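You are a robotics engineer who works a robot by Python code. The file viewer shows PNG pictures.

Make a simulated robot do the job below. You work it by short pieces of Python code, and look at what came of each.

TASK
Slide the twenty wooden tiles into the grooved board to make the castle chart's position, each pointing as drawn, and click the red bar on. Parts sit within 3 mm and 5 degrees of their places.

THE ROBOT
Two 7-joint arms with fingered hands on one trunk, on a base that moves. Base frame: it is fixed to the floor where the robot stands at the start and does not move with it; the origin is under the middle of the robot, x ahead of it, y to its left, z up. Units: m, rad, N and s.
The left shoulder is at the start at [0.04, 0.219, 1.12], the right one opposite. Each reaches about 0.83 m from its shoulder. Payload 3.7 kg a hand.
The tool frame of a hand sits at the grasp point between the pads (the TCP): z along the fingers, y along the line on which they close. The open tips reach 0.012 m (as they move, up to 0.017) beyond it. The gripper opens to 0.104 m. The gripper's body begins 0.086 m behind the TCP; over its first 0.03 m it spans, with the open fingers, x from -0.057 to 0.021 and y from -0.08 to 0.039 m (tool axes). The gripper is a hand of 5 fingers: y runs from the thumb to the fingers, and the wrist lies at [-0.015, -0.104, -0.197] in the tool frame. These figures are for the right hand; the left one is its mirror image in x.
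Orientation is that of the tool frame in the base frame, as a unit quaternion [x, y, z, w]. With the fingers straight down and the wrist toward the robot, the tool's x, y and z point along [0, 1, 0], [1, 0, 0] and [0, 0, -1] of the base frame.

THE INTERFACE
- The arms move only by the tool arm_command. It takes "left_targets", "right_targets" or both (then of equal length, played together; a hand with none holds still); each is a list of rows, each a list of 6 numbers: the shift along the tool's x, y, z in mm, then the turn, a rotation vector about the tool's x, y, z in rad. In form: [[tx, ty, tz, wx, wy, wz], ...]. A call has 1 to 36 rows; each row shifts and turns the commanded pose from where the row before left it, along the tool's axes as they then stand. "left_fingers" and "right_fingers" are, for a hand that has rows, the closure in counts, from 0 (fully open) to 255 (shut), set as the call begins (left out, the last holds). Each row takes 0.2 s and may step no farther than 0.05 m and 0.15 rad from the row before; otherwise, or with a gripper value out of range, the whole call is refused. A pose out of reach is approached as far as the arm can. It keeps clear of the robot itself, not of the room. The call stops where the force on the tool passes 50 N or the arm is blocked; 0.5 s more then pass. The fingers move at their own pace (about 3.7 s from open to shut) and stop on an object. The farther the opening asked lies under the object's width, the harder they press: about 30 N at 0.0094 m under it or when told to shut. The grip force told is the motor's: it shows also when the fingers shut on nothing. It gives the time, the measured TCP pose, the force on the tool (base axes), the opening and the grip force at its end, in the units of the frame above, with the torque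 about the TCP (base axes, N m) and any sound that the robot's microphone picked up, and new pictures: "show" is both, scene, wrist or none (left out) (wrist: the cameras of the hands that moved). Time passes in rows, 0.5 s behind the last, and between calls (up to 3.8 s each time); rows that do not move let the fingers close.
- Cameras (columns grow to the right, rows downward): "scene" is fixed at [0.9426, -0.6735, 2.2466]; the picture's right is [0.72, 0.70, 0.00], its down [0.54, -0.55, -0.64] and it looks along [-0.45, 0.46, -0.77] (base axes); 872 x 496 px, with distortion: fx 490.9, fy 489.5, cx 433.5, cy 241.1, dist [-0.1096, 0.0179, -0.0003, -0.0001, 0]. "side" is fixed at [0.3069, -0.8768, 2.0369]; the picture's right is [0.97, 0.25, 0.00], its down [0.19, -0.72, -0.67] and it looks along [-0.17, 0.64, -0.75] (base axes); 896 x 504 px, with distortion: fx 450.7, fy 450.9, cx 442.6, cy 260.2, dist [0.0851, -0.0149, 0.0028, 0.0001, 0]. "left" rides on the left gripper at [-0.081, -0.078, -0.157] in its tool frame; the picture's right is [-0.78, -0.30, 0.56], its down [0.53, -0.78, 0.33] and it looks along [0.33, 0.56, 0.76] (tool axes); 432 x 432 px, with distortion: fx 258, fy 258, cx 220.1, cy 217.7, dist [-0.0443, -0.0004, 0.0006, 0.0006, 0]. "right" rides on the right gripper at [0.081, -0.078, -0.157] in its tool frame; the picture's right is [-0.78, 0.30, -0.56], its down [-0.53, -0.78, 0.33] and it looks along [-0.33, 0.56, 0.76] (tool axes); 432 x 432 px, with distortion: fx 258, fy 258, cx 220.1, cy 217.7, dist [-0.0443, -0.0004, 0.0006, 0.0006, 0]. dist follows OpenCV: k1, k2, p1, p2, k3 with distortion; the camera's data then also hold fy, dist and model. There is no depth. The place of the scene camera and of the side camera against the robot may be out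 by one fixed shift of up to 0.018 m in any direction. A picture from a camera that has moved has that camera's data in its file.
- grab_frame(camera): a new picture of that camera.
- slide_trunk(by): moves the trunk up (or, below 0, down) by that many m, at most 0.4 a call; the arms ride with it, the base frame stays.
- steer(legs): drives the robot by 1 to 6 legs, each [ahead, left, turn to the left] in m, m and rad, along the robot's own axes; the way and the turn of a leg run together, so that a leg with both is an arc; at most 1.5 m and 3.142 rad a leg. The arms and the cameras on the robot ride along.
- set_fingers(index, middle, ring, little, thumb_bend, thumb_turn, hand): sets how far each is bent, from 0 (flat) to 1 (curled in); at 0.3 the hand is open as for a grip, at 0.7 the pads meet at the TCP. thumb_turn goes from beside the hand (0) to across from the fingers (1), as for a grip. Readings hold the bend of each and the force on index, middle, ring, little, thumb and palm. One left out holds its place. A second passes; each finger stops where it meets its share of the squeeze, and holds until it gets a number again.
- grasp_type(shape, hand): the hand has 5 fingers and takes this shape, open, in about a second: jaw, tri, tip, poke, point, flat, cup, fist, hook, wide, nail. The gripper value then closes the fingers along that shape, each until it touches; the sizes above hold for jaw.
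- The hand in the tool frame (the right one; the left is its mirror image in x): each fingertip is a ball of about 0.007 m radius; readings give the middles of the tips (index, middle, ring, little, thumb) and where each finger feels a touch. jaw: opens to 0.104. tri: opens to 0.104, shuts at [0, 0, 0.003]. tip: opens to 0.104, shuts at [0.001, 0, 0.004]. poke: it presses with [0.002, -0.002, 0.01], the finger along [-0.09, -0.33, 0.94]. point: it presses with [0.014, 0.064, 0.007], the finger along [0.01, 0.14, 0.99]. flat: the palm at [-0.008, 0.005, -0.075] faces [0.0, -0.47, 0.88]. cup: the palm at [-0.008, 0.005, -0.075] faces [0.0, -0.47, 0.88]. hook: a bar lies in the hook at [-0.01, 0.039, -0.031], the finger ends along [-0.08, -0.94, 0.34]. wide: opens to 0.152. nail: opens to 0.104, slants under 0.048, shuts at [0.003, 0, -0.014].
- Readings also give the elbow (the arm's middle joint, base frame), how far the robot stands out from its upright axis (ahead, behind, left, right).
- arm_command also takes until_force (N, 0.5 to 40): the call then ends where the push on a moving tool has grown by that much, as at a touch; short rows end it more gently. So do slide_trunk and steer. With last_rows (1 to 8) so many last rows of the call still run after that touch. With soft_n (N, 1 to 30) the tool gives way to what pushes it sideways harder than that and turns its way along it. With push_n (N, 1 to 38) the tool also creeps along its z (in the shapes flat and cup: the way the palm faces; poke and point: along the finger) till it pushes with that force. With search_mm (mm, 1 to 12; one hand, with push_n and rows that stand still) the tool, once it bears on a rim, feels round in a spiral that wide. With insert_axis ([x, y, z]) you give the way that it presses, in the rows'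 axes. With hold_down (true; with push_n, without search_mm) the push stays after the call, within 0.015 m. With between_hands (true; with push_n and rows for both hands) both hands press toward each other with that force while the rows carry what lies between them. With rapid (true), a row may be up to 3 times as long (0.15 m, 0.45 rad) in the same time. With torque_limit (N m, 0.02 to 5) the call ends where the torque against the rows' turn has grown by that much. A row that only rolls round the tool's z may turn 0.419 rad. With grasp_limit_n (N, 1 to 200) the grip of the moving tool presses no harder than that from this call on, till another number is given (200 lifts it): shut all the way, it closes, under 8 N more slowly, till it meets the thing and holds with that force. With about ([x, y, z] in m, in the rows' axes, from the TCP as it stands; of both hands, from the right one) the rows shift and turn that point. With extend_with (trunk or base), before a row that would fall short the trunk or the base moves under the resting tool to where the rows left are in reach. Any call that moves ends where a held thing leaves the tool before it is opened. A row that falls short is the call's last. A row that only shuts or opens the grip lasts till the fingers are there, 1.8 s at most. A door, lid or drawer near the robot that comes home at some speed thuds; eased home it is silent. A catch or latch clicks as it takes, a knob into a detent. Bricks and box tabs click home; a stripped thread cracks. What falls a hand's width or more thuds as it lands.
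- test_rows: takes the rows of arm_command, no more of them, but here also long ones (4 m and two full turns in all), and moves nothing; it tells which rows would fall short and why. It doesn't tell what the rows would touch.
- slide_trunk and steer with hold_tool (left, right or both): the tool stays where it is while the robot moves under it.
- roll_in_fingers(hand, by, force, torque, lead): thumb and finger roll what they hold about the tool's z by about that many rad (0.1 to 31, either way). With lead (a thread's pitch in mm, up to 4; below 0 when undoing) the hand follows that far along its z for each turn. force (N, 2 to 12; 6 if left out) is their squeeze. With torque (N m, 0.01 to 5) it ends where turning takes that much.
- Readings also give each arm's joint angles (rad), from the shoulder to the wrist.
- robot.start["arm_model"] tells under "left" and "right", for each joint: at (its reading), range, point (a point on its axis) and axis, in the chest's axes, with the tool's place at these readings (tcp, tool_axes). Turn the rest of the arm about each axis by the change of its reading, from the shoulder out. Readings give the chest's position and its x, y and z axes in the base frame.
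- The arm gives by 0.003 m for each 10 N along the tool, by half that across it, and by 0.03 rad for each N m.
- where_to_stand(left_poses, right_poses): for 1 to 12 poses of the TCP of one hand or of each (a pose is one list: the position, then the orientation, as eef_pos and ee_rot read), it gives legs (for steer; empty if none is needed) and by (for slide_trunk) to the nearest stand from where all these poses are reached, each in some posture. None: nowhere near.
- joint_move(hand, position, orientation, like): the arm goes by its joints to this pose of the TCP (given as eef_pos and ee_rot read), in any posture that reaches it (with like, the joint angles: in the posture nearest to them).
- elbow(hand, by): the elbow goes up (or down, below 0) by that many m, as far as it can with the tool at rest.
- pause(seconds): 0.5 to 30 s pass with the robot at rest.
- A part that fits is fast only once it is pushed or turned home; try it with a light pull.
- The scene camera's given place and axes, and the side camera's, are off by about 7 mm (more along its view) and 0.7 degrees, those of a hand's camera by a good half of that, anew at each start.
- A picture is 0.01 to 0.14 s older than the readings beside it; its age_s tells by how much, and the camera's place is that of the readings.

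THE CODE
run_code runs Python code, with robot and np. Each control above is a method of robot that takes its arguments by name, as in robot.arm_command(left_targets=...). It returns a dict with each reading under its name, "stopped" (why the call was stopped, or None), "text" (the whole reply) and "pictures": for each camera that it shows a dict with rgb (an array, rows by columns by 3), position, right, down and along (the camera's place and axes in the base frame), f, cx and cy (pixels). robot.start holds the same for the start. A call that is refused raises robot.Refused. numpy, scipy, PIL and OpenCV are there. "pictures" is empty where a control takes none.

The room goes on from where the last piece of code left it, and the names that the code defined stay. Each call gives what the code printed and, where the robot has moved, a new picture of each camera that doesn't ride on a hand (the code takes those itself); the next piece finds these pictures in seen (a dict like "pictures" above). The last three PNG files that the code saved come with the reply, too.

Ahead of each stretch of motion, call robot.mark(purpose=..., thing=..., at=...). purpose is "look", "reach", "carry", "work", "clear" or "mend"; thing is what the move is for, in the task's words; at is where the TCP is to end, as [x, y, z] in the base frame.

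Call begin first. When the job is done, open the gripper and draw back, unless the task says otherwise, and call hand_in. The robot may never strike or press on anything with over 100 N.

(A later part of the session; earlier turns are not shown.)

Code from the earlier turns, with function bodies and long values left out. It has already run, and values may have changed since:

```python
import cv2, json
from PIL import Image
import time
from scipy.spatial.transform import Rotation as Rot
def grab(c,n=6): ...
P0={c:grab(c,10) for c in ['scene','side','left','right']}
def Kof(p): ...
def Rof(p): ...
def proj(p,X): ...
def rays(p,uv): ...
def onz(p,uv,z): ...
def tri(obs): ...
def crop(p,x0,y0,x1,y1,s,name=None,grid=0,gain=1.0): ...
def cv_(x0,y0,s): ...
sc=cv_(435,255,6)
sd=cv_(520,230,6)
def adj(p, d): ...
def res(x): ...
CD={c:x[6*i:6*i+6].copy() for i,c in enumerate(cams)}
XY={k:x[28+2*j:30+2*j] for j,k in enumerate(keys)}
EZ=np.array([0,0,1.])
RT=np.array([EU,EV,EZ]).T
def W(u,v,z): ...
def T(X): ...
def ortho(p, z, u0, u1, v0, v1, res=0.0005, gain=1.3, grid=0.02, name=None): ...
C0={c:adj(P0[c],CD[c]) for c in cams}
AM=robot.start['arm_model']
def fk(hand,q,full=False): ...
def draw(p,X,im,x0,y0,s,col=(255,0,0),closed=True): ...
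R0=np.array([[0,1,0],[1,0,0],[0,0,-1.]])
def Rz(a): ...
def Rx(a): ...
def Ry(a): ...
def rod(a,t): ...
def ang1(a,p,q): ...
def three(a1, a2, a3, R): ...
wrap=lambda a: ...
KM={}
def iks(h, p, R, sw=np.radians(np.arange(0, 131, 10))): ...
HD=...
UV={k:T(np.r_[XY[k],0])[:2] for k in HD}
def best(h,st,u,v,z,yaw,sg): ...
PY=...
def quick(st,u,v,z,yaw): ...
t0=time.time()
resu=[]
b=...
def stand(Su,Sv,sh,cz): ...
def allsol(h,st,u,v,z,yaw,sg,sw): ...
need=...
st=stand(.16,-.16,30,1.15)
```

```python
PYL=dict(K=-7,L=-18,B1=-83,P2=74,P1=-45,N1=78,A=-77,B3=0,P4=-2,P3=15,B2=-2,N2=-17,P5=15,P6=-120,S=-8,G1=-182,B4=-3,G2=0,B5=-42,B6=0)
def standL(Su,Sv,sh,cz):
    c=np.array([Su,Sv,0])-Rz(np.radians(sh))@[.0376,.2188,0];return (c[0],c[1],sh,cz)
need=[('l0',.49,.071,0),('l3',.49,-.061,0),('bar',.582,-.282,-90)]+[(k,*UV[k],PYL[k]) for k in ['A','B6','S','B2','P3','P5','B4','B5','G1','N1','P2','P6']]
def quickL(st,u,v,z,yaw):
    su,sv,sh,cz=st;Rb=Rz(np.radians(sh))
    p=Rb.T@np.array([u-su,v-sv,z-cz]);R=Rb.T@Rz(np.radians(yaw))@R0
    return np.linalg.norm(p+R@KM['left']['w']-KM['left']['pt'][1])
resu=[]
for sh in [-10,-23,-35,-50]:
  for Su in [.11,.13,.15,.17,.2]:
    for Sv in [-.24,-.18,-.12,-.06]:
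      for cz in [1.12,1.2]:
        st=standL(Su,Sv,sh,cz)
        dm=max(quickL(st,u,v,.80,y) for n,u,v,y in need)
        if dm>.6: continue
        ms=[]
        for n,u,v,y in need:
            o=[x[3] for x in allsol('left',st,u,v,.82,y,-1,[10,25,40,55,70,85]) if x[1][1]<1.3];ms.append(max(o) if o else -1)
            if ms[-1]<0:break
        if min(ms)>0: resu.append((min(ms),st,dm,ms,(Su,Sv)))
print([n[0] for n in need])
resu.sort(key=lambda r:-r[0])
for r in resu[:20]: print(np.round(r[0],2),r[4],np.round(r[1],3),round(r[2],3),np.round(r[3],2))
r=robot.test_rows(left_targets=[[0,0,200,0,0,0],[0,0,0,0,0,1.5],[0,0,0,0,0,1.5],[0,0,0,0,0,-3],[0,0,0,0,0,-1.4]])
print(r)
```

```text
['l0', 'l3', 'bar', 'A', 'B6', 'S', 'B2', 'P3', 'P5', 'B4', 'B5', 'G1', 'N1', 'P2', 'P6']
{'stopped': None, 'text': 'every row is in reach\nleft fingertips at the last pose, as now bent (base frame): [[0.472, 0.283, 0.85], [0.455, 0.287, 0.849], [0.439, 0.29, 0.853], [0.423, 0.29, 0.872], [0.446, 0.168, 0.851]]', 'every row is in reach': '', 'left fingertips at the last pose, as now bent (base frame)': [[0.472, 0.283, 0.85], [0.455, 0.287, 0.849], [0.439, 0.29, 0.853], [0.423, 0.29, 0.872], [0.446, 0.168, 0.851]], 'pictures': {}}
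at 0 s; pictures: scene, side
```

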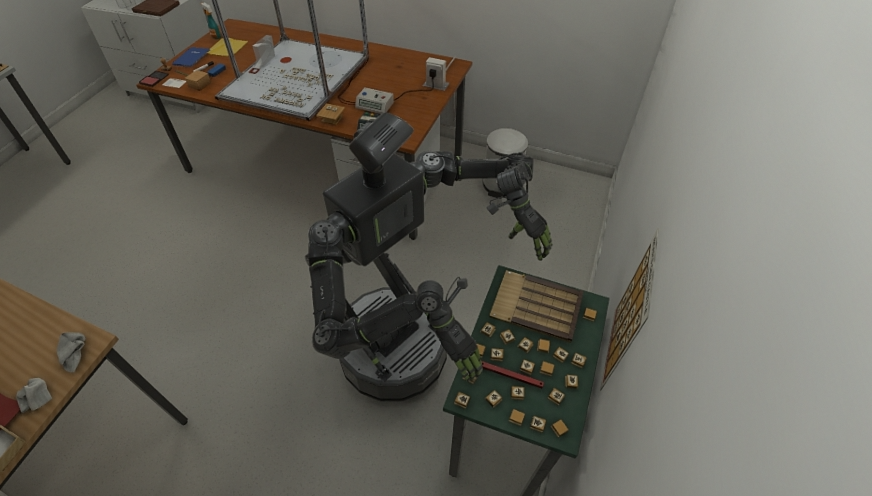

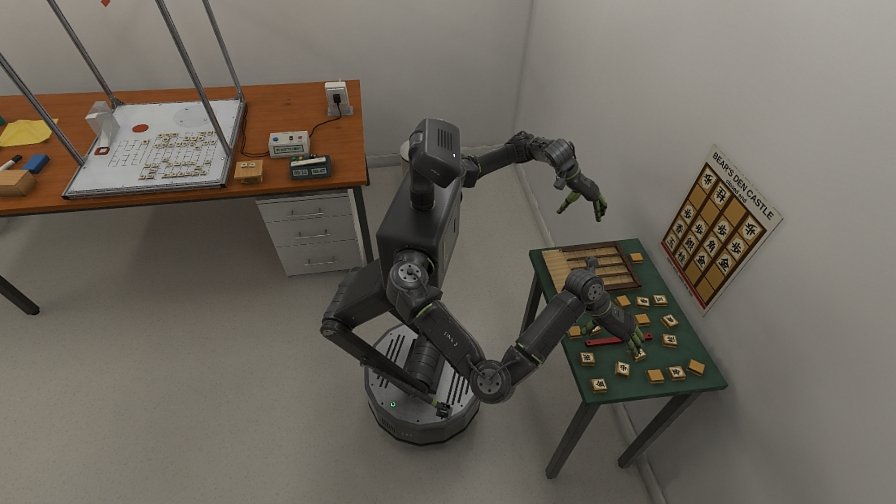

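```python
LAST=robot.start
def pose(h,r=None):
    r=r or LAST
    return RT.T@np.array(r[h+'_eef_pos']), RT.T@Rot.from_quat(r[h+'_ee_rot']).as_matrix()
def RY(y,pitch=0): return Rz(np.radians(y))@Ry(np.radians(pitch))@R0
def rows_from(p,R,ps):
    rows=[]
    for p2,R2 in ps:
        rows.append([float(a) for a in np.r_[1000*R.T@(p2-p),Rot.from_matrix(R.T@R2).as_rotvec()]]);p,R=p2,R2
    return rows
def trial(h,st,wps):
    # wps in the table frame, robot imagined at stand st
    su,sv,sh,cz=st;Rb=Rz(np.radians(sh));ps=[]
    for u,v,z,y in wps:
        p=Rb.T@np.array([u-su,v-sv,z-cz])+np.array(LAST['chest position']);R=Rb.T@RY(y)
        ps.append((RT.T@p,RT.T@R))
    return robot.test_rows(**{h+'_targets':rows_from(*pose(h),ps)})['text'].split('\n'+h+' fingertips')[0]
for st in [standL(.15,-.15,-23,1.12),standL(.17,-.15,-35,1.17)]:
    print(np.round(st,3))
    for n,u,v,y in need:
        o=allsol('left',st,u,v,.82,y,-1,[10,25,40,55,70,85,100,115])
        print(n,round(quickL(st,u,v,.8,y),3),[(round(np.degrees(x[0])),round(float(x[3]),2)) for x in o])
    for k in ['A','B6','S','B2','P3','B5','G1','N1','P2','P6']:
        u,v=UV[k];y=PYL[k]
        mid=((u+.5)/2,v/2,.85,y/2)
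        print(k,trial('left',st,[(.5,.0,.85,0),mid,(u,v,.84,y),(u,v,.80,y),(u,v,.84,y),mid,(.5,0,.84,0),(.5,0,.81,0),(.55,0,.81,0)])[:400])
```

```text
[  0.03   -0.337 -23.      1.12 ]
l0 0.356 [(10, 0.24), (25, 0.38), (40, 0.45), (55, 0.45), (55, 0.1), (70, 0.25), (70, 0.22), (85, 0.33), (100, 0.43), (115, 0.45)]
l3 0.286 [(10, 0.18), (25, 0.18), (40, 0.18), (55, 0.18), (55, 0.01), (70, 0.18), (70, 0.03), (85, 0.17), (85, 0.15), (100, 0.18), (115, 0.18)]
bar 0.465 [(10, 0.1), (25, 0.26), (40, 0.43), (55, 0.62), (70, 0.81), (85, 0.94), (100, 0.81), (115, 0.34)]
A 0.62 []
B6 0.573 [(10, 0.79), (25, 0.84), (40, 0.85), (55, 0.85), (70, 0.85), (85, 0.85), (100, 0.85), (115, 0.51)]
S 0.288 [(10, 0.13), (25, 0.11), (40, 0.12), (55, 0.18), (70, 0.19), (85, 0.19), (100, 0.19), (115, 0.19)]
B2 0.249 [(10, 0.04), (25, 0.04), (40, 0.04), (55, 0.04), (70, 0.04), (85, 0.04), (100, 0.04), (115, 0.04)]
P3 0.306 [(10, 0.11), (25, 0.08), (40, 0.08), (55, 0.13), (70, 0.22), (85, 0.26), (100, 0.26), (115, 0.21)]
P5 0.43 [(10, 0.24), (25, 0.2), (40, 0.2), (55, 0.24), (70, 0.33), (85, 0.44), (100, 0.59), (115, 0.41)]
B4 0.467 [(10, 0.4), (25, 0.39), (40, 0.41), (55, 0.46), (70, 0.55), (85, 0.66), (100, 0.75), (115, 0.46)]
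B5 0.586 [(10, 0.56), (25, 0.65), (40, 0.72), (55, 0.72), (70, 0.72), (85, 0.72), (100, 0.72), (115, 0.53)]
G1 0.521 [(10, -0.44), (25, -0.31), (40, -0.15), (55, 0.0), (70, 0.16), (85, 0.31), (100, 0.45), (115, 0.46)]
N1 0.319 [(10, -0.39), (25, -0.51), (40, -0.55), (55, -0.48), (70, -0.33), (85, -0.13), (100, 0.06), (115, -0.02)]
P2 0.436 [(10, -0.15), (25, -0.23), (40, -0.26), (55, -0.22), (70, -0.11), (85, 0.03), (100, 0.2), (115, 0.36)]
P6 0.506 [(10, -0.0), (25, 0.14), (40, 0.3), (55, 0.47), (70, 0.64), (85, 0.8), (100, 0.64), (115, 0.37)]
A left hand would fall short: row 4 (row 4: the arm is stretched; short by 0.03 m and 0.0 rad; another posture of the arm reaches the last pose; with extend_with the robot looks for a place from which the rows are in reach)
B6 every row is in reach
S every row is in reach
B2 every row is in reach
P3 every row is in reach
B5 every row is in reach
G1 every row is in reach
N1 every row is in reach
P2 every row is in reach
P6 every row is in reach
[  0.014  -0.308 -35.      1.17 ]
l0 0.364 [(10, 0.37), (25, 0.48), (40, 0.48), (55, 0.4), (70, 0.19), (85, 0.05), (100, 0.17), (115, 0.28)]
l3 0.296 [(10, 0.2), (25, 0.2), (40, 0.2), (55, 0.2), (70, 0.2), (70, 0.08), (85, 0.08), (85, 0.13), (100, 0.2), (115, 0.2)]
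bar 0.462 [(10, 0.18), (25, 0.33), (40, 0.51), (55, 0.7), (70, 0.89), (85, 0.92), (100, 0.9), (115, 0.37)]
A 0.613 [(10, 0.31), (25, 0.31), (40, 0.31), (55, 0.31), (70, 0.31), (85, 0.31), (100, 0.31), (115, 0.22)]
B6 0.568 [(10, 0.85), (25, 0.9), (40, 0.91), (55, 0.91), (70, 0.91), (85, 0.91), (100, 0.91), (115, 0.84)]
S 0.299 [(10, 0.22), (25, 0.22), (40, 0.22), (55, 0.22), (70, 0.22), (85, 0.22), (100, 0.22), (115, 0.22)]
B2 0.263 [(10, 0.08), (25, 0.08), (40, 0.08), (55, 0.08), (70, 0.08), (85, 0.08), (100, 0.08), (115, 0.08)]
P3 0.313 [(10, 0.27), (25, 0.23), (40, 0.22), (55, 0.24), (70, 0.27), (85, 0.27), (100, 0.27), (115, 0.18)]
P5 0.431 [(10, 0.34), (25, 0.29), (40, 0.28), (55, 0.31), (70, 0.38), (85, 0.48), (100, 0.61), (115, 0.38)]
B4 0.467 [(10, 0.49), (25, 0.47), (40, 0.48), (55, 0.53), (70, 0.6), (85, 0.7), (100, 0.77), (115, 0.43)]
B5 0.58 [(10, 0.71), (25, 0.8), (40, 0.8), (55, 0.8), (70, 0.8), (85, 0.8), (100, 0.8), (115, 0.56)]
G1 0.52 [(10, -0.35), (25, -0.23), (40, -0.08), (55, 0.08), (70, 0.25), (85, 0.4), (100, 0.55), (115, 0.48)]
N1 0.325 [(10, -0.27), (25, -0.39), (40, -0.42), (55, -0.37), (70, -0.24), (85, -0.07), (100, -0.02), (115, -0.12)]
P2 0.435 [(10, -0.07), (25, -0.15), (40, -0.18), (55, -0.14), (70, -0.05), (85, 0.08), (100, 0.25), (115, 0.34)]
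P6 0.502 [(10, 0.07), (25, 0.21), (40, 0.38), (55, 0.55), (70, 0.72), (85, 0.89), (100, 0.7), (115, 0.42)]
A every row is in reach
B6 every row is in reach
S every row is in reach
B2 every row is in reach
P3 every row is in reach
B5 every row is in reach
G1 every row is in reach
N1 every row is in reach
P2 every row is in reach
P6 every row is in reach
at 0 s; pictures: scene, side
```

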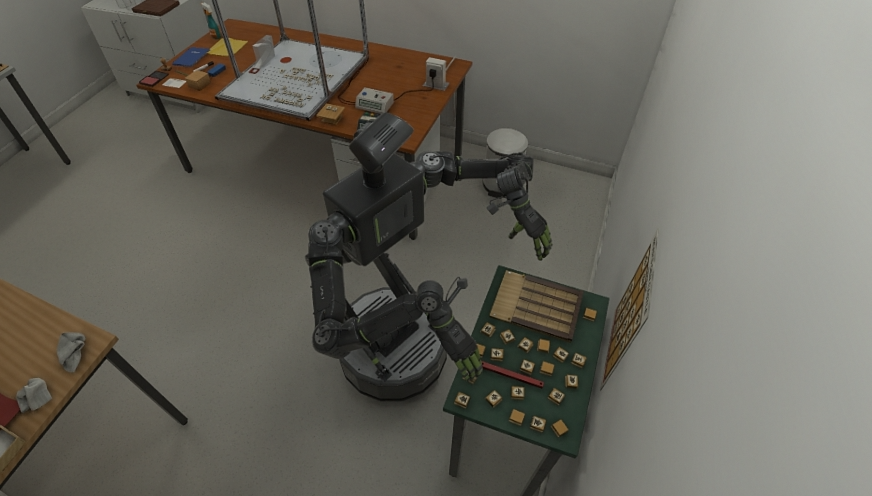

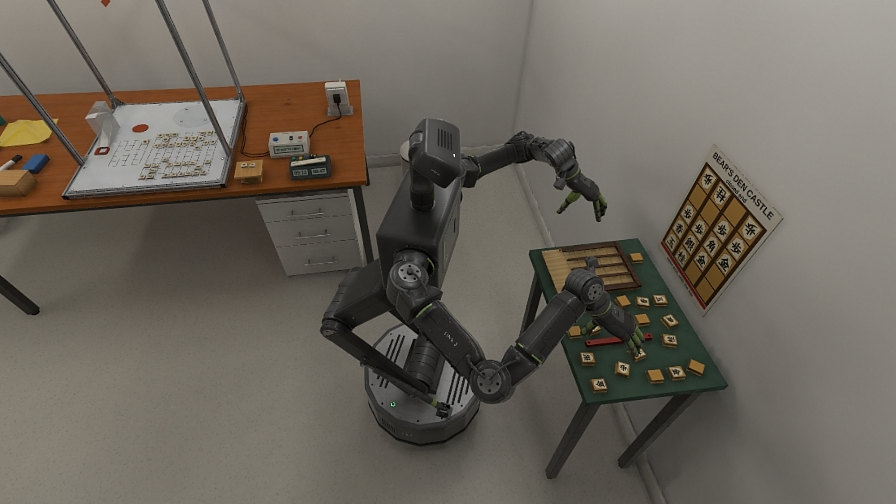

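```python
print('wood table corner (base)',onz(C0['scene'],[[118,337],[0,281],[0,490]],.75))
st=standL(.182,-.145,-35,1.18);print(st,W(st[0],st[1],0))
for k in ['A','B6','B2','B5','G1','N1','P2','P6','K']:
    u,v=UV[k];y=PYL[k]
    mid=((u+.5)/2,(v-.06)/2,.84,y/2)
    print(k,round(quickL(st,u,v,.795,y),3),trial('left',st,[(.5,-.06,.84,0),mid,(u,v,.83,y),(u,v,.79,y),(u,v,.83,y),mid,(.49,-.06,.83,0),(.49,-.06,.81,0),(.55,-.06,.81,0)])[:400])
```

```text
wood table corner (base) [[-0.4377 -0.8855  0.75  ]
 [-1.058  -1.1576  0.75  ]
 [-0.1952 -1.4026  0.75  ]]
(np.float64(0.025701358861125012), np.float64(-0.302663993283632), -35, 1.18) [ 0.1418 -0.2686  0.    ]
A 0.606 every row is in reach
B6 0.56 every row is in reach
B2 0.266 every row is in reach
B5 0.575 every row is in reach
G1 0.519 every row is in reach
N1 0.326 every row is in reach
P2 0.432 every row is in reach
P6 0.498 every row is in reach
K 0.525 every row is in reach
at 0 s; pictures: scene, side
```

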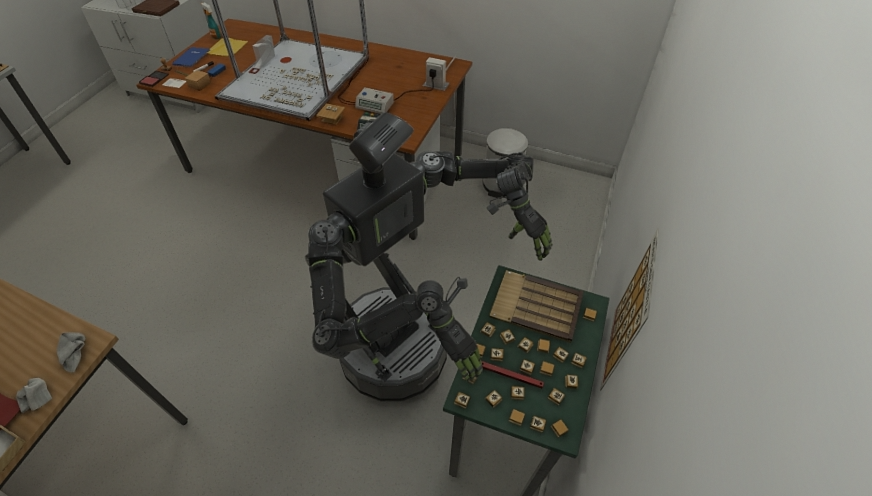

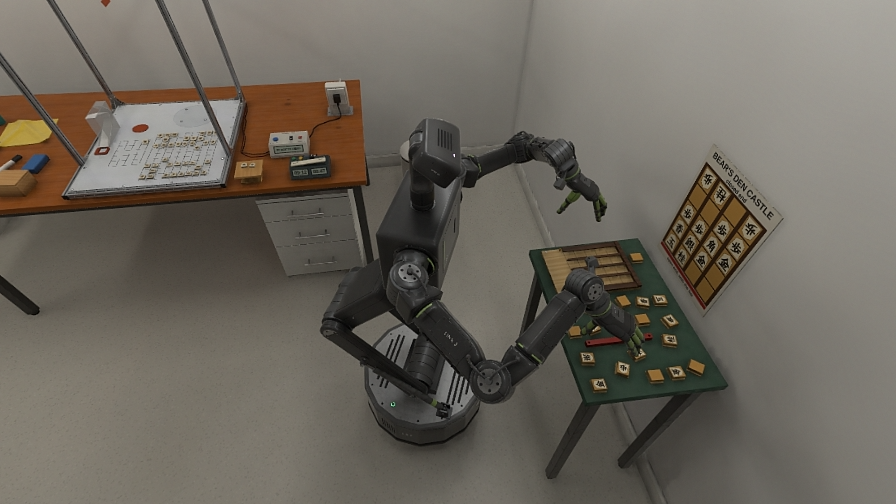

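```python
LOG=[];VIEWS=[]
def upd(r):
    global LAST
    LAST=r;LOG.append({k:v for k,v in r.items() if k!='pictures'});return r
def view(tag,h='left',n=4):
    p=grab(h,n);p['tag']=tag;p['cam']=h;p['read']={k:v for k,v in LAST.items() if k not in('pictures','arm_model')};p['gone']=set(GONE);VIEWS.append(p);return p
GONE=[]
for h in ['left','right']:
    p=P0[h];p.update(tag='start',cam=h,read={k:v for k,v in LAST.items() if k not in('pictures','arm_model')},gone=set());VIEWS.append(p)
robot.mark(purpose='reach',thing='wooden tile (pawn)',at=W(*UV['P5'],.80).tolist())
upd(robot.slide_trunk(by=.06))
view('up');view('up','right')
th=np.radians(-35+22.97)-LAST['robot x, y, heading'][2]
V=np.array([[np.sin(th)/th,-(1-np.cos(th))/th],[(1-np.cos(th))/th,np.sin(th)/th]])
al=np.linalg.solve(V,W(st[0]+.003,st[1],0)[:2]-np.array(LAST['robot x, y, heading'][:2]))
r=upd(robot.steer(legs=[[float(al[0]),float(al[1]),float(th)]]));print(r['stopped'])
r=upd(robot.grasp_type(shape='tri',hand='left'));print(r['text'])
p=view('stand');crop(p,0,0,432,432,2,'a.png')
```

```text
None
time_s: 4.9
left_eef_pos: [0.6377, -0.1437, 1.1129]
left_ee_rot: [0.78, 0.625, 0.0, -0.002]
left_contact_force: [-0.5, -0.8, -0.6]
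left_wrist_torque: [0.0, 0.0, -0.01]
left_width: 0.102
left_grasp_force: 0.0
left_shape: tri
left_bend: [0.31, 0.3, 0.93, 0.92, 0.3, 0.97]
left_finger forces: [0.0, 0.0, 0.0, 0.0, 0.0, 0.0]
left_fingertips: [[-0.0088, 0.0578, 0.0027], [0.0088, 0.059, 0.0043], [0.0242, -0.0066, -0.0513], [0.0362, -0.0088, -0.0548], [-0.0001, -0.0596, 0.0022]]
left_joint angles: [1.388, 0.93, -0.848, 2.105, 1.171, -1.799, 0.953]
left_elbow: [0.4785, 0.1335, 1.1547]
right_eef_pos: [0.6484, -0.5652, 1.0858]
right_ee_rot: [0.78, 0.625, 0.0, -0.001]
right_contact_force: [0.0, 0.7, -0.3]
right_wrist_torque: [-0.01, -0.03, 0.01]
right_width: 0.1038
right_grasp_force: 0.0
right_shape: jaw
right_bend: [0.3, 0.3, 0.3, 0.3, 0.3, 0.97]
right_finger forces: [0.0, 0.0, 0.0, 0.0, 0.1, 0.0]
right_fingertips: [[0.0065, 0.0579, 0.003], [-0.0113, 0.0591, 0.0051], [-0.0277, 0.0592, -0.0002], [-0.0434, 0.0569, -0.0197], [-0.0004, -0.0589, 0.0016]]
right_joint angles: [1.391, 0.668, -0.965, 1.737, -2.178, 1.677, -2.306]
right_elbow: [0.3431, -0.7259, 1.1459]
trunk travel left (down, up): [-0.415, 0.056]
robot x, y, heading: [0.1454, -0.2705, -0.219]
stands out: [0.634, 0.333, 0.541, 0.481]
chest position: [0.1443, -0.2671, 1.1788]
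chest axes: [[0.9763, -0.2166, -0.0024], [0.2166, 0.9763, -0.0004], [0.0024, -0.0002, 1.0]]
at 5 s; pictures: scene, side, a.png
```

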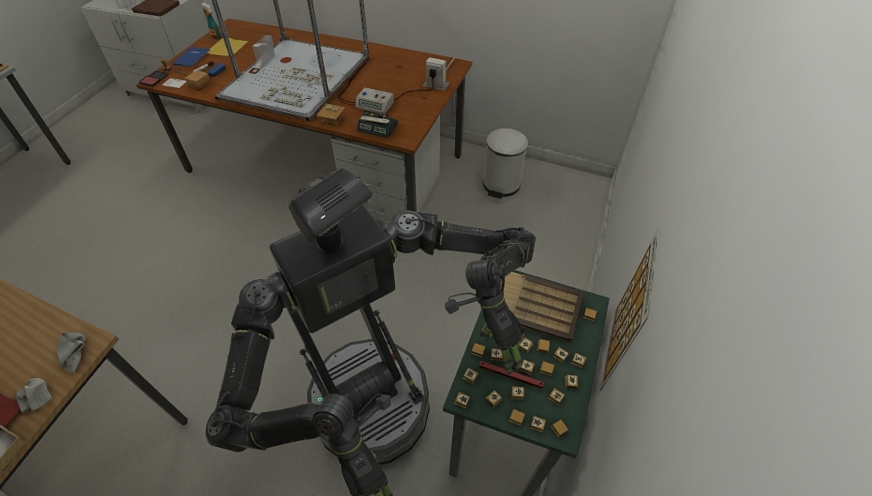

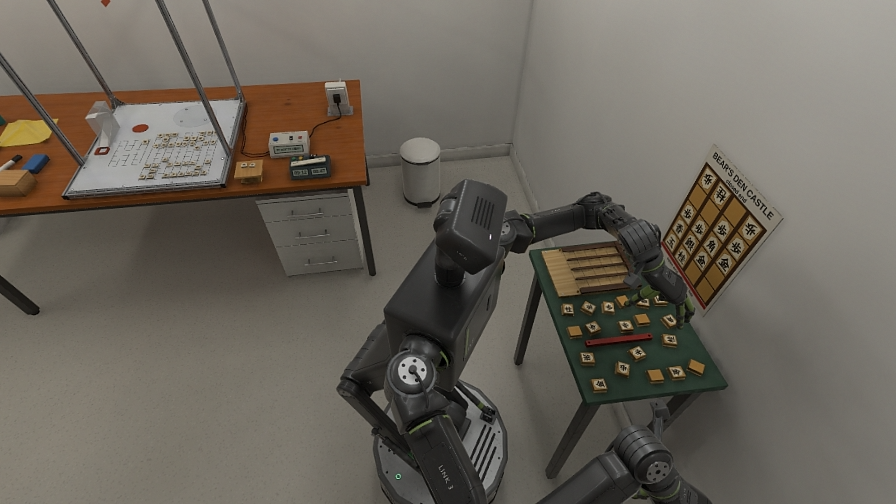

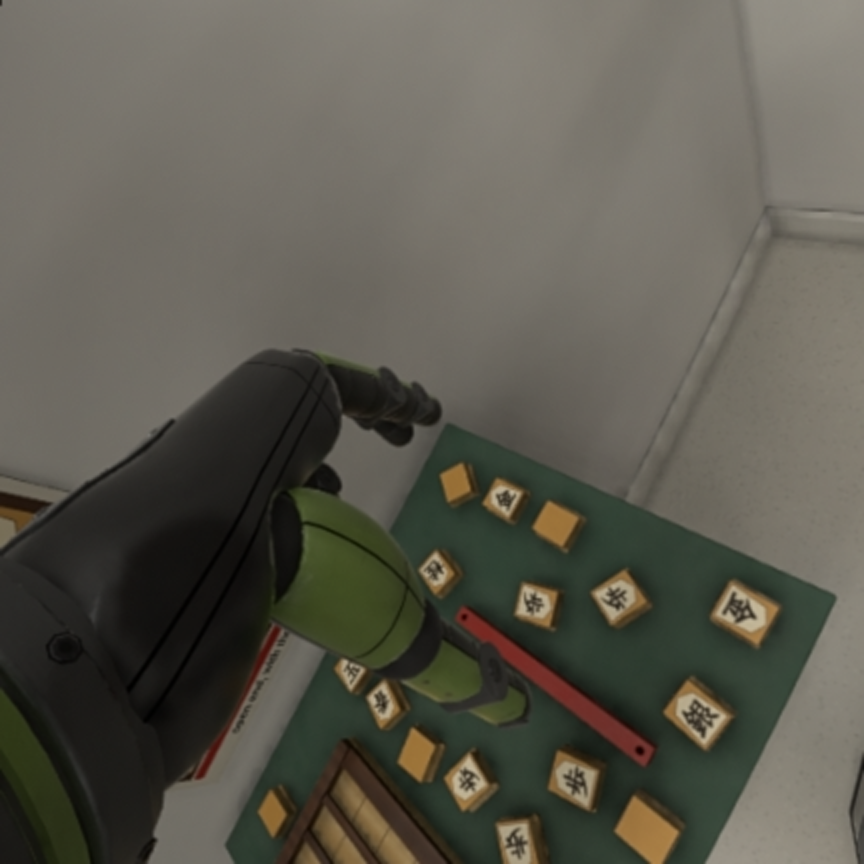

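```python
from scipy.spatial.transform import Slerp
from scipy.ndimage import gaussian_filter1d, map_coordinates
def ypr(R):
    return np.degrees(Rot.from_matrix(R@R0.T).as_euler('ZYX'))
def RYPR(a): return Rot.from_euler('ZYX',np.radians(a)).as_matrix()@R0
def state(r=None):
    p,R=pose('left',r);return np.r_[p,ypr(R)]
CMD=state()
def show(r=None):
    r=r or LAST;s_=state(r)
    print('t',r['time_s'],'stop',r['stopped'],'| pos',np.round(s_[:3]*1000,1),'ypr',np.round(s_[3:],2),'err',np.round((s_[:3]-CMD[:3])*1000,1),np.round((s_[3:]-CMD[3:]+180)%360-180,2),'F',np.round(T(r['left_contact_force']),1),'w',r['left_width'],'g',r['left_grasp_force'],'ff',r['left_finger forces'],[(k,v) for k,v in r.items() if 'sound' in k or 'heard' in k])
def path(start,wps,vmax=.045,wmax=8.0,blend=.012,nmin=2):
    P=np.array([start]+[np.r_[w,np.zeros(6-len(w))] for w in wps],float)
    sc_=np.array([1,1,1]+[vmax/wmax]*3)
    def ln(D): return np.maximum(np.linalg.norm(D[:,:3],axis=1),np.linalg.norm((D*sc_)[:,3:],axis=1))
    s_=np.r_[0,np.cumsum(ln(np.diff(P,axis=0))+1e-9)];N=800;g=np.linspace(0,s_[-1],N)
    Q=np.stack([np.interp(g,s_,P[:,i]) for i in range(6)],1)
    if len(P)>2 and blend:
        sg=min(blend/s_[-1]*N,N/5);E=np.vstack([2*Q[0]-Q[:0:-1],Q,2*Q[-1]-Q[-2::-1]]);Q=gaussian_filter1d(E,sg,axis=0)[N-1:2*N-1]
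    s2=np.r_[0,np.cumsum(ln(np.diff(Q,axis=0))+1e-12)];L=s2[-1];n=nmin
    while True:
        w=np.ones(n);i=np.arange(n);w=np.minimum(w,np.minimum((i+1)/2.5,(n-i)/3.))
        if L*w.max()/w.sum()<=vmax*w.max(): break
        n+=1
    t=np.cumsum(w)/w.sum()*L
    return np.stack([np.interp(t,s2,Q[:,i]) for i in range(6)],1)
def mkrows(start,Q): return rows_from(start[:3],RYPR(start[3:]),[(q[:3],RYPR(q[3:])) for q in Q])
def run(Q,fingers=None,hold=0,quiet=False,**kw):
    global CMD
    rows=mkrows(CMD,Q)+[[0.]*6]*hold
    if fingers is not None: kw['left_fingers']=int(round(fingers))
    r=upd(robot.arm_command(left_targets=rows,**kw))
    if len(Q): CMD=np.array(Q[-1],float)
    if not quiet: show()
    return r
def go(wps,fingers=None,vmax=.045,blend=.012,hold=0,nmin=2,**kw):
    return run(path(CMD,wps,vmax=vmax,blend=blend,nmin=nmin),fingers,hold,**kw)
def cnt(w): return 255*(1-w/.104)
print(CMD)
r=go([[*UV['P5'],.865,15]],fingers=cnt(.050))
print(r['left_fingertips'],r['left_bend'],r['left_joint angles'],r['chest position'])
p=view('hover_P5');crop(p,0,0,432,432,3,'a.png',20,1.2)
```

```text
[  0.5311  -0.3812   1.1129 -35.5606   0.1789   0.1434]
t 7.7 stop None | pos [ 615.3 -335.2  866.2] ypr [14.98  0.26  0.  ] err [-2.  -2.   1.2] [-0.02  0.26  0.  ] F [ 0.5 -1.  -0.2] w 0.0498 g 0.1 ff [0.0, 0.0, 0.1, 0.0, 0.0, 0.0] []
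[[-0.0082, 0.0324, 0.0038], [0.009, 0.0321, 0.0037], [0.0249, -0.0073, -0.0558], [0.0369, -0.008, -0.0626], [0.0002, -0.0324, 0.0037]] [0.51, 0.51, 0.95, 0.96, 0.51, 1.0] [0.915, 0.892, -1.091, 1.869, 0.538, -1.724, 1.679] [0.1445, -0.2671, 1.1783]
at 8 s; pictures: scene, side, a.png
```

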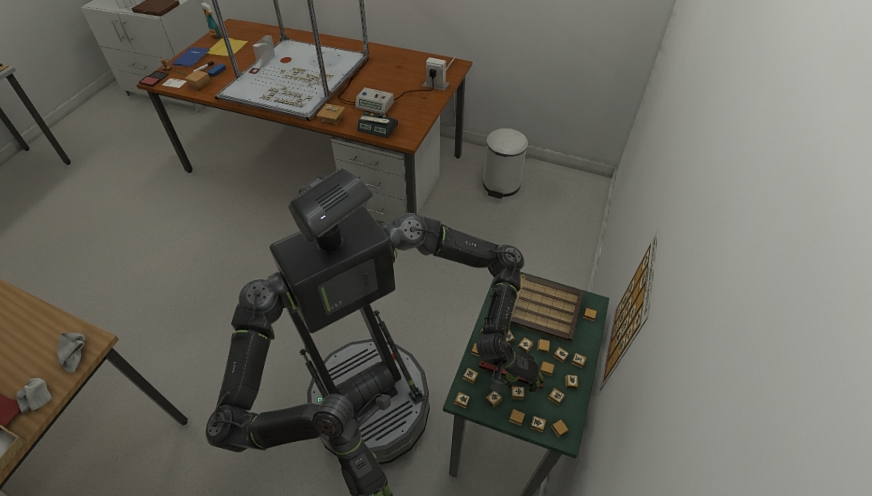

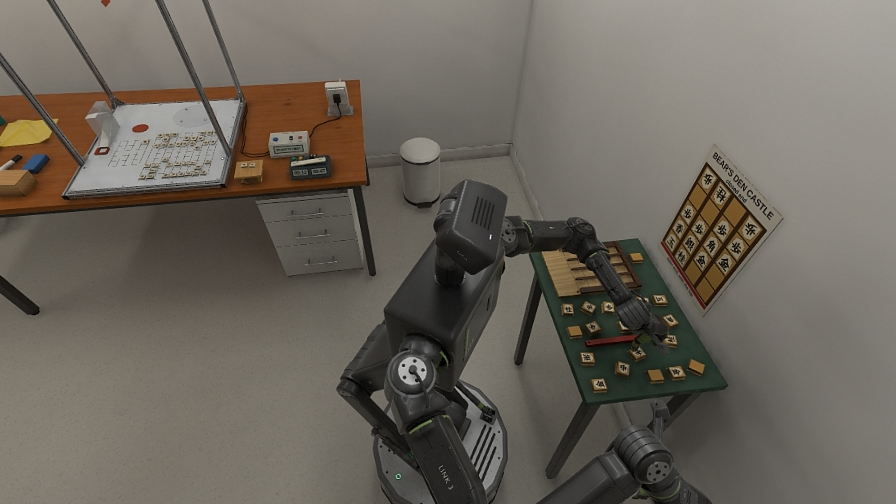

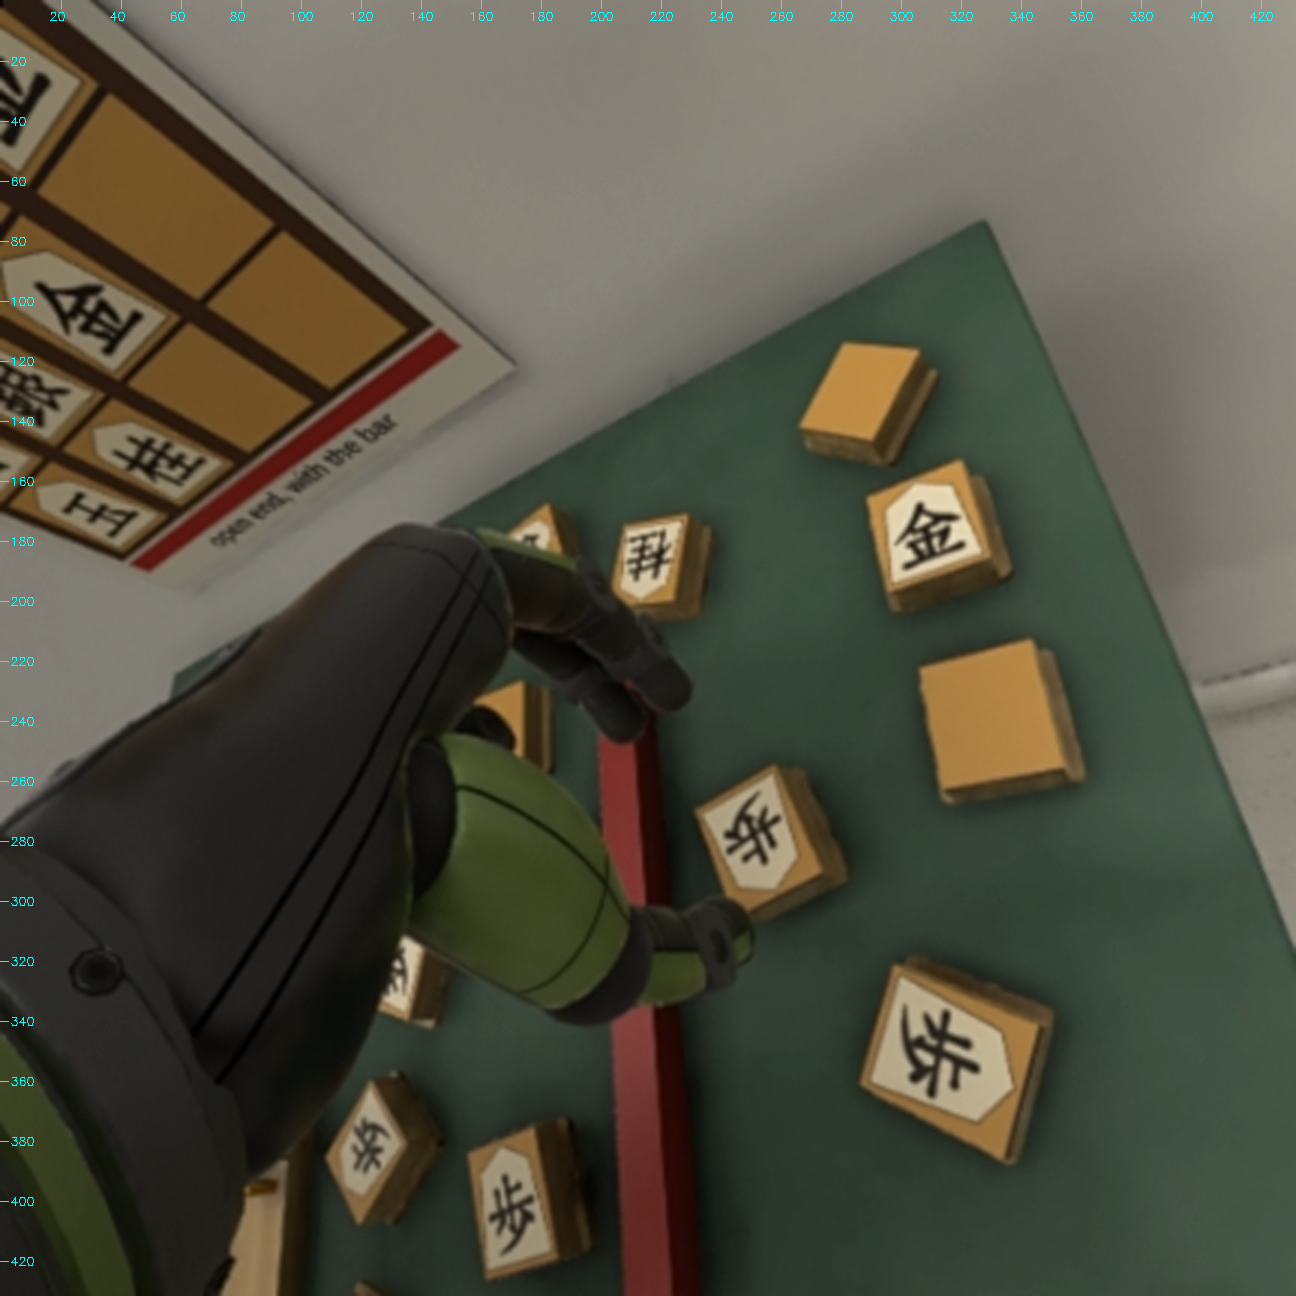

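```python
from scipy.sparse import lil_matrix
def projT(p,X): return proj(p,np.atleast_2d(X)@RT.T)
G=dict(zt=.7876,H=.0167,Lt=.0392,Wt=.033,zb=.8015,zr=.809,zbar=.805,
       bu=.528,bv=.0048,bth=0.,hw=.104,ap=.077,pitch=.044,rw=.0095,gap_o=.0,
       tu0=.4176,tu1=.8328,tv0=-.457,tv1=.1303,tth=0.,ru=.582,rv=-.2822,rth=-.003,rl=.21,rwid=.017)
for k in UV: G[k+'u'],G[k+'v'],G[k+'h']=*UV[k],np.radians(HD[k])
for c in ['left','right']:
    for i in range(6): G[c+str(i)]=CD[c][i]
def rect(u,v,h,L,Wd,z):
    c=np.array([[L/2,Wd/2,0],[-L/2,Wd/2,0],[-L/2,-Wd/2,0],[L/2,-Wd/2,0]])@Rz(h).T+[u,v,z];return c
def edges(G):
    # name -> (A,B,kind); inside is to the left of A->B seen from above
    E={}
    for k in UV:
        c=rect(G[k+'u'],G[k+'v'],G[k+'h'],G['Lt'],G['Wt'],G['zt']+G['H'])
        for i in range(4): E[(k,i)]=(c[i],c[(i+1)%4],'tile')
    c=rect(G['ru'],G['rv'],G['rth'],G['rl'],G['rwid'],G['zbar'])
    for i in range(4): E[('bar',i)]=(c[i],c[(i+1)%4],'bar')
    c=rect((G['tu0']+G['tu1'])/2,(G['tv0']+G['tv1'])/2,G['tth'],G['tu1']-G['tu0'],G['tv1']-G['tv0'],G['zt'])
    for i in range(4): E[('table',i)]=(c[i],c[(i+1)%4],'table')
    Rb=Rz(G['bth']);B=lambda a,b,z:Rb@np.array([a,b,0])+[G['bu'],G['bv'],z]
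    hw,ap,zb,zr=G['hw'],G['ap'],G['zb'],G['zr']
    E[('apron',0)]=(B(-.02,hw,zb),B(-ap,hw,zb),'apron');E[('apron',1)]=(B(-ap,hw,zb),B(-ap,-hw,zb),'apron');E[('apron',2)]=(B(-ap,-hw,zb),B(-.02,-hw,zb),'apron')
    for i in range(5):
        v=(2-i)*G['pitch']
        if i>0:E[('railL',i)]=(B(.185,v+G['rw']/2,zr),B(.016,v+G['rw']/2,zr),'rail')
        if i<4:E[('railR',i)]=(B(.016,v-G['rw']/2,zr),B(.185,v-G['rw']/2,zr),'rail')
    return E
def camof(p,G=None,own=True):
    G=G or globals()['G']
    q=adj(p,np.array([G[p['cam']+str(i)] for i in range(6)]))
    return adj(q,p['d']) if own and 'd' in p else q
def samp(img,uv): return np.stack([map_coordinates(img[...,c],[uv[...,1],uv[...,0]],order=1,mode='nearest') for c in range(3)],-1)
def orange(c): return (c[...,0]>95)&(c[...,0]>1.18*c[...,1])&(c[...,0]<1.75*c[...,1])&(c[...,1]>1.25*c[...,2])
def woodc(c): return (c[...,0]>60)&(c[...,0]>1.1*c[...,1])&(c[...,0]<1.5*c[...,1])&(c[...,1]>1.25*c[...,2])
def greenc(c): return (c[...,1]>1.15*c[...,0])&(c[...,2]>.95*c[...,0])&(c[...,1]>25)
def greyc(c): return (c.max(-1)-c.min(-1))<.22*c.max(-1)
def handc(c): return (greyc(c)&(c.max(-1)<70))|((c[...,1]>1.0*c[...,0])&(c[...,2]<.72*c[...,0]))
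def find(q,A,B,kind,rad=3.,step=4.,img=None):
    img=q['rgb'].astype(np.float32) if img is None else img
    cp=T(q['position']);Rc=Rof(q)@RT
    t=np.linspace(.1,.9,60) if kind in('tile','bar') else np.linspace(.02,.98,200)
    X=A+(B-A)*t[:,None];c=(X-cp)@Rc.T
    ok=(c[:,2]>.02)&(np.hypot(c[:,0],c[:,1])<1.4*c[:,2]);t=t[ok];X=X[ok]
    if len(t)<2:return []
    uv=projT(q,X);e=(B-A)/np.linalg.norm(B-A);ins=np.cross(EZ,e)
    facing=(cp-A)@ins<0
    if kind in('table','rail') and facing:return []
    d=projT(q,X+e*1e-4)-uv;d/=np.linalg.norm(d,axis=1,keepdims=True);n=np.c_[d[:,1],-d[:,0]]
    n*=np.sign(((projT(q,X+ins*1e-4)-uv)*n).sum(1))[:,None]
    out=[];last=None;ss=np.arange(-rad-3,rad+3.01,.25);Hh,Ww=img.shape[:2]
    for i in range(len(t)):
        if not(5<uv[i,0]<Ww-6 and 5<uv[i,1]<Hh-6):continue
        if last is not None and np.linalg.norm(uv[i]-last)<step:continue
        last=uv[i];pr=samp(img,uv[i]+ss[:,None]*n[i])
        f=pr[:,0]*(1 if kind in('tile','bar','apron') else -1)
        g=gaussian_filter1d(f,2,order=1)*4;j=12+np.argmax(g[12:-12])
        if j<=12 or j>=len(ss)-13 or g[j]<7:continue
        o=ss[j]+.25*.5*(g[j-1]-g[j+1])/(g[j-1]-2*g[j]+g[j+1]);ci,co=pr[j+6],pr[j-9]
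        if kind=='tile' and not((orange(ci) or woodc(ci) and ci[0]>110) and not handc(co)):continue
        if kind=='bar' and not(ci[0]>1.7*ci[1] and not handc(co)):continue
        if kind=='table' and not(greenc(pr[j+11]) and greyc(co) and co[0]>55):continue
        if kind=='apron' and not(woodc(ci) and not handc(co)):continue
        if kind=='rail' and not(woodc(co) and ci[0]>1.2*ci[1]):continue
        out.append((t[i],uv[i]+o*n[i],n[i]))
    return out
def collect(views,rad):
    E=edges(G);EK=list(E);D=[]
    for p in views:
        q=camof(p);img=q['rgb'].astype(np.float32);L=[]
        for ei,k in enumerate(EK):
            if k[0] in p['gone'] or k in p['gone']:continue
            for t,uv,n in find(q,*E[k],rad=rad,step=4 if E[k][2]=='tile' else 7,img=img):L.append(np.r_[ei,t,uv,n])
        D.append(np.array(L).reshape(-1,6))
    return D
def BA(views,rad=3,sr=.002,sp=.0006,fixed=(),verbose=True):
    D=collect(views,rad);names=[k for k in G if k not in fixed];g0=np.array([G[k] for k in names]);nv=len(views);ng=len(names)
    x=np.r_[g0,np.concatenate([p.get('d',np.zeros(6)) for p in views])]
    mu=np.r_[g0,np.zeros(6*nv)];sg=np.r_[[.1 if k.endswith('h') and k!='pitch' else .01 for k in names],np.tile([sr]*3+[sp]*3,nv)]
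    for i,k in enumerate(names):
        if k[:-1] in('left','right'):mu[i]=0;sg[i]=.006 if int(k[-1])<3 else .003
    def geo(x):
        g=dict(G);g.update(zip(names,x[:ng]));E=edges(g)
        return g,np.array([e[0] for e in E.values()]),np.array([e[1] for e in E.values()])
    def rv(i,g,A,B,x):
        d=D[i]
        if not len(d):return np.zeros(0)
        q=adj(camof(views[i],g,False),x[ng+6*i:ng+6*i+6]);e=d[:,0].astype(int)
        return ((projT(q,A[e]+(B[e]-A[e])*d[:,1:2])-d[:,2:4])*d[:,4:6]).sum(1)
    def rall(x):
        ge=geo(x);return np.concatenate([rv(i,*ge,x) for i in range(nv)])
    off=np.r_[0,np.cumsum([len(d) for d in D])]
    r=rall(x);J=np.zeros((len(r),len(x)))
    for j in range(ng):
        x2=x.copy();x2[j]+=1e-5;J[:,j]=(rall(x2)-r)/1e-5
    for j in range(6):
        x2=x.copy();x2[ng+j::6]+=1e-5;dr=(rall(x2)-r)/1e-5
        for i in range(nv):J[off[i]:off[i+1],ng+6*i+j]=dr[off[i]:off[i+1]]
    for it in range(10):
        cs=max(.35,rad*.6**it);w=1/(1+(r/cs)**2)/.4**2
        Hs=J.T@(J*w[:,None])+np.diag(1/sg**2)
        x=x-np.linalg.solve(Hs,J.T@(w*r)+(x-mu)/sg**2);r=rall(x)
    G.update(zip(names,map(float,x[:ng])))
    for i,p in enumerate(views):p['d']=x[ng+6*i:ng+6*i+6]
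    sd_=dict(zip(names,np.sqrt(np.diag(np.linalg.inv(Hs)))))
    if verbose:
        for i,p in enumerate(views):print(p['tag'],p['cam'],len(D[i]),'mad',round(float(np.median(abs(r[off[i]:off[i+1]]))),2),np.round(p['d']*1000,1))
        print(' '.join('%s=%.1f(%.1f)'%(k,G[k]*1000,sd_[k]*1000) for k in names if k[:-1] not in UV))
    return D
def overlay(p,x0,y0,x1,y1,s,name,gain=1.3,extra=()):
    q=camof(p);im=crop(q,x0,y0,x1,y1,s,None,20,gain);cp=T(q['position']);Rc=Rof(q)@RT
    for k,(A,B,kind) in edges(G).items():
        if k[0] in p['gone']:continue
        X=A+(B-A)*np.linspace(0,1,20)[:,None];c=(X-cp)@Rc.T;X=X[(c[:,2]>.02)&(np.hypot(c[:,0],c[:,1])<1.5*c[:,2])]
        if len(X)>1:draw(q,X@RT.T,im,x0,y0,s,(0,255,255),False)
    for X in extra:draw(q,X@RT.T,im,x0,y0,s,(255,0,255),True)
    h=p['cam'];pp,R=pose(h,p['read'])
    for i in (0,1,4):
        X=pp+R@np.array(p['read'][h+'_fingertips'][i]);uv=(projT(q,X)[0]-[x0,y0]+.5)*s-.5
        cv2.circle(im,tuple(int(a) for a in np.round(uv)),int(.007*258/np.linalg.norm(X-cp)*s),(255,255,0),1,cv2.LINE_AA)
    if name:Image.fromarray(im).save(name)
    return im
t0=time.time()
BA(VIEWS,5,verbose=False);BA(VIEWS,3,verbose=False);BA(VIEWS,2);print(time.time()-t0)
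overlay(VIEWS[-1],150,100,400,400,4,'a.png');overlay(VIEWS[0],180,10,432,410,3,'b.png');
```

```text
start left 355 mad 0.08 [ 2.2  0.6 -0.3 -0.2 -0.8 -0.4]
start right 235 mad 0.14 [ 0.3  0.   1.1  0.3 -0.1 -0.2]
up left 341 mad 0.08 [ 1.  -1.   0.2 -0.1  0.1 -0.4]
up right 213 mad 0.16 [-0.8 -0.1 -0.8 -0.3  0.2  0.2]
stand left 311 mad 0.09 [-0.6  0.2 -0.7 -0.1  0.4  0.1]
hover_P5 left 318 mad 0.11 [-2.5 -0.1  0.3  0.5  0.2  0.7]
zt=793.6(2.1) H=18.1(0.3) Wt=31.6(0.1) zb=807.6(2.1) zr=814.8(2.1) zbar=811.6(2.0) bu=528.0(7.1) bv=0.9(0.9) bth=-0.3(1.9) hw=101.9(0.2) ap=77.0(7.1) pitch=42.9(0.2) rw=10.0(0.4) gap_o=0.0(10.0) tu0=415.9(1.0) tu1=826.2(1.1) tv0=-453.8(1.1) tv1=125.2(1.0) tth=-0.7(1.8) ru=580.9(4.5) rv=-281.0(0.9) rth=-4.4(2.5) rl=210.5(9.0) rwid=16.2(0.2) left0=0.5(1.4) left1=-2.5(1.3) left2=-4.8(1.6) left3=1.0(1.4) left4=-0.1(1.1) left5=-1.4(1.7) right0=-4.3(1.9) right1=-1.1(1.9) right2=2.7(2.0) right3=0.0(1.5) right4=0.6(1.2) right5=0.4(1.7)
1.4579331874847412
at 8 s; pictures: a.png, b.png
```

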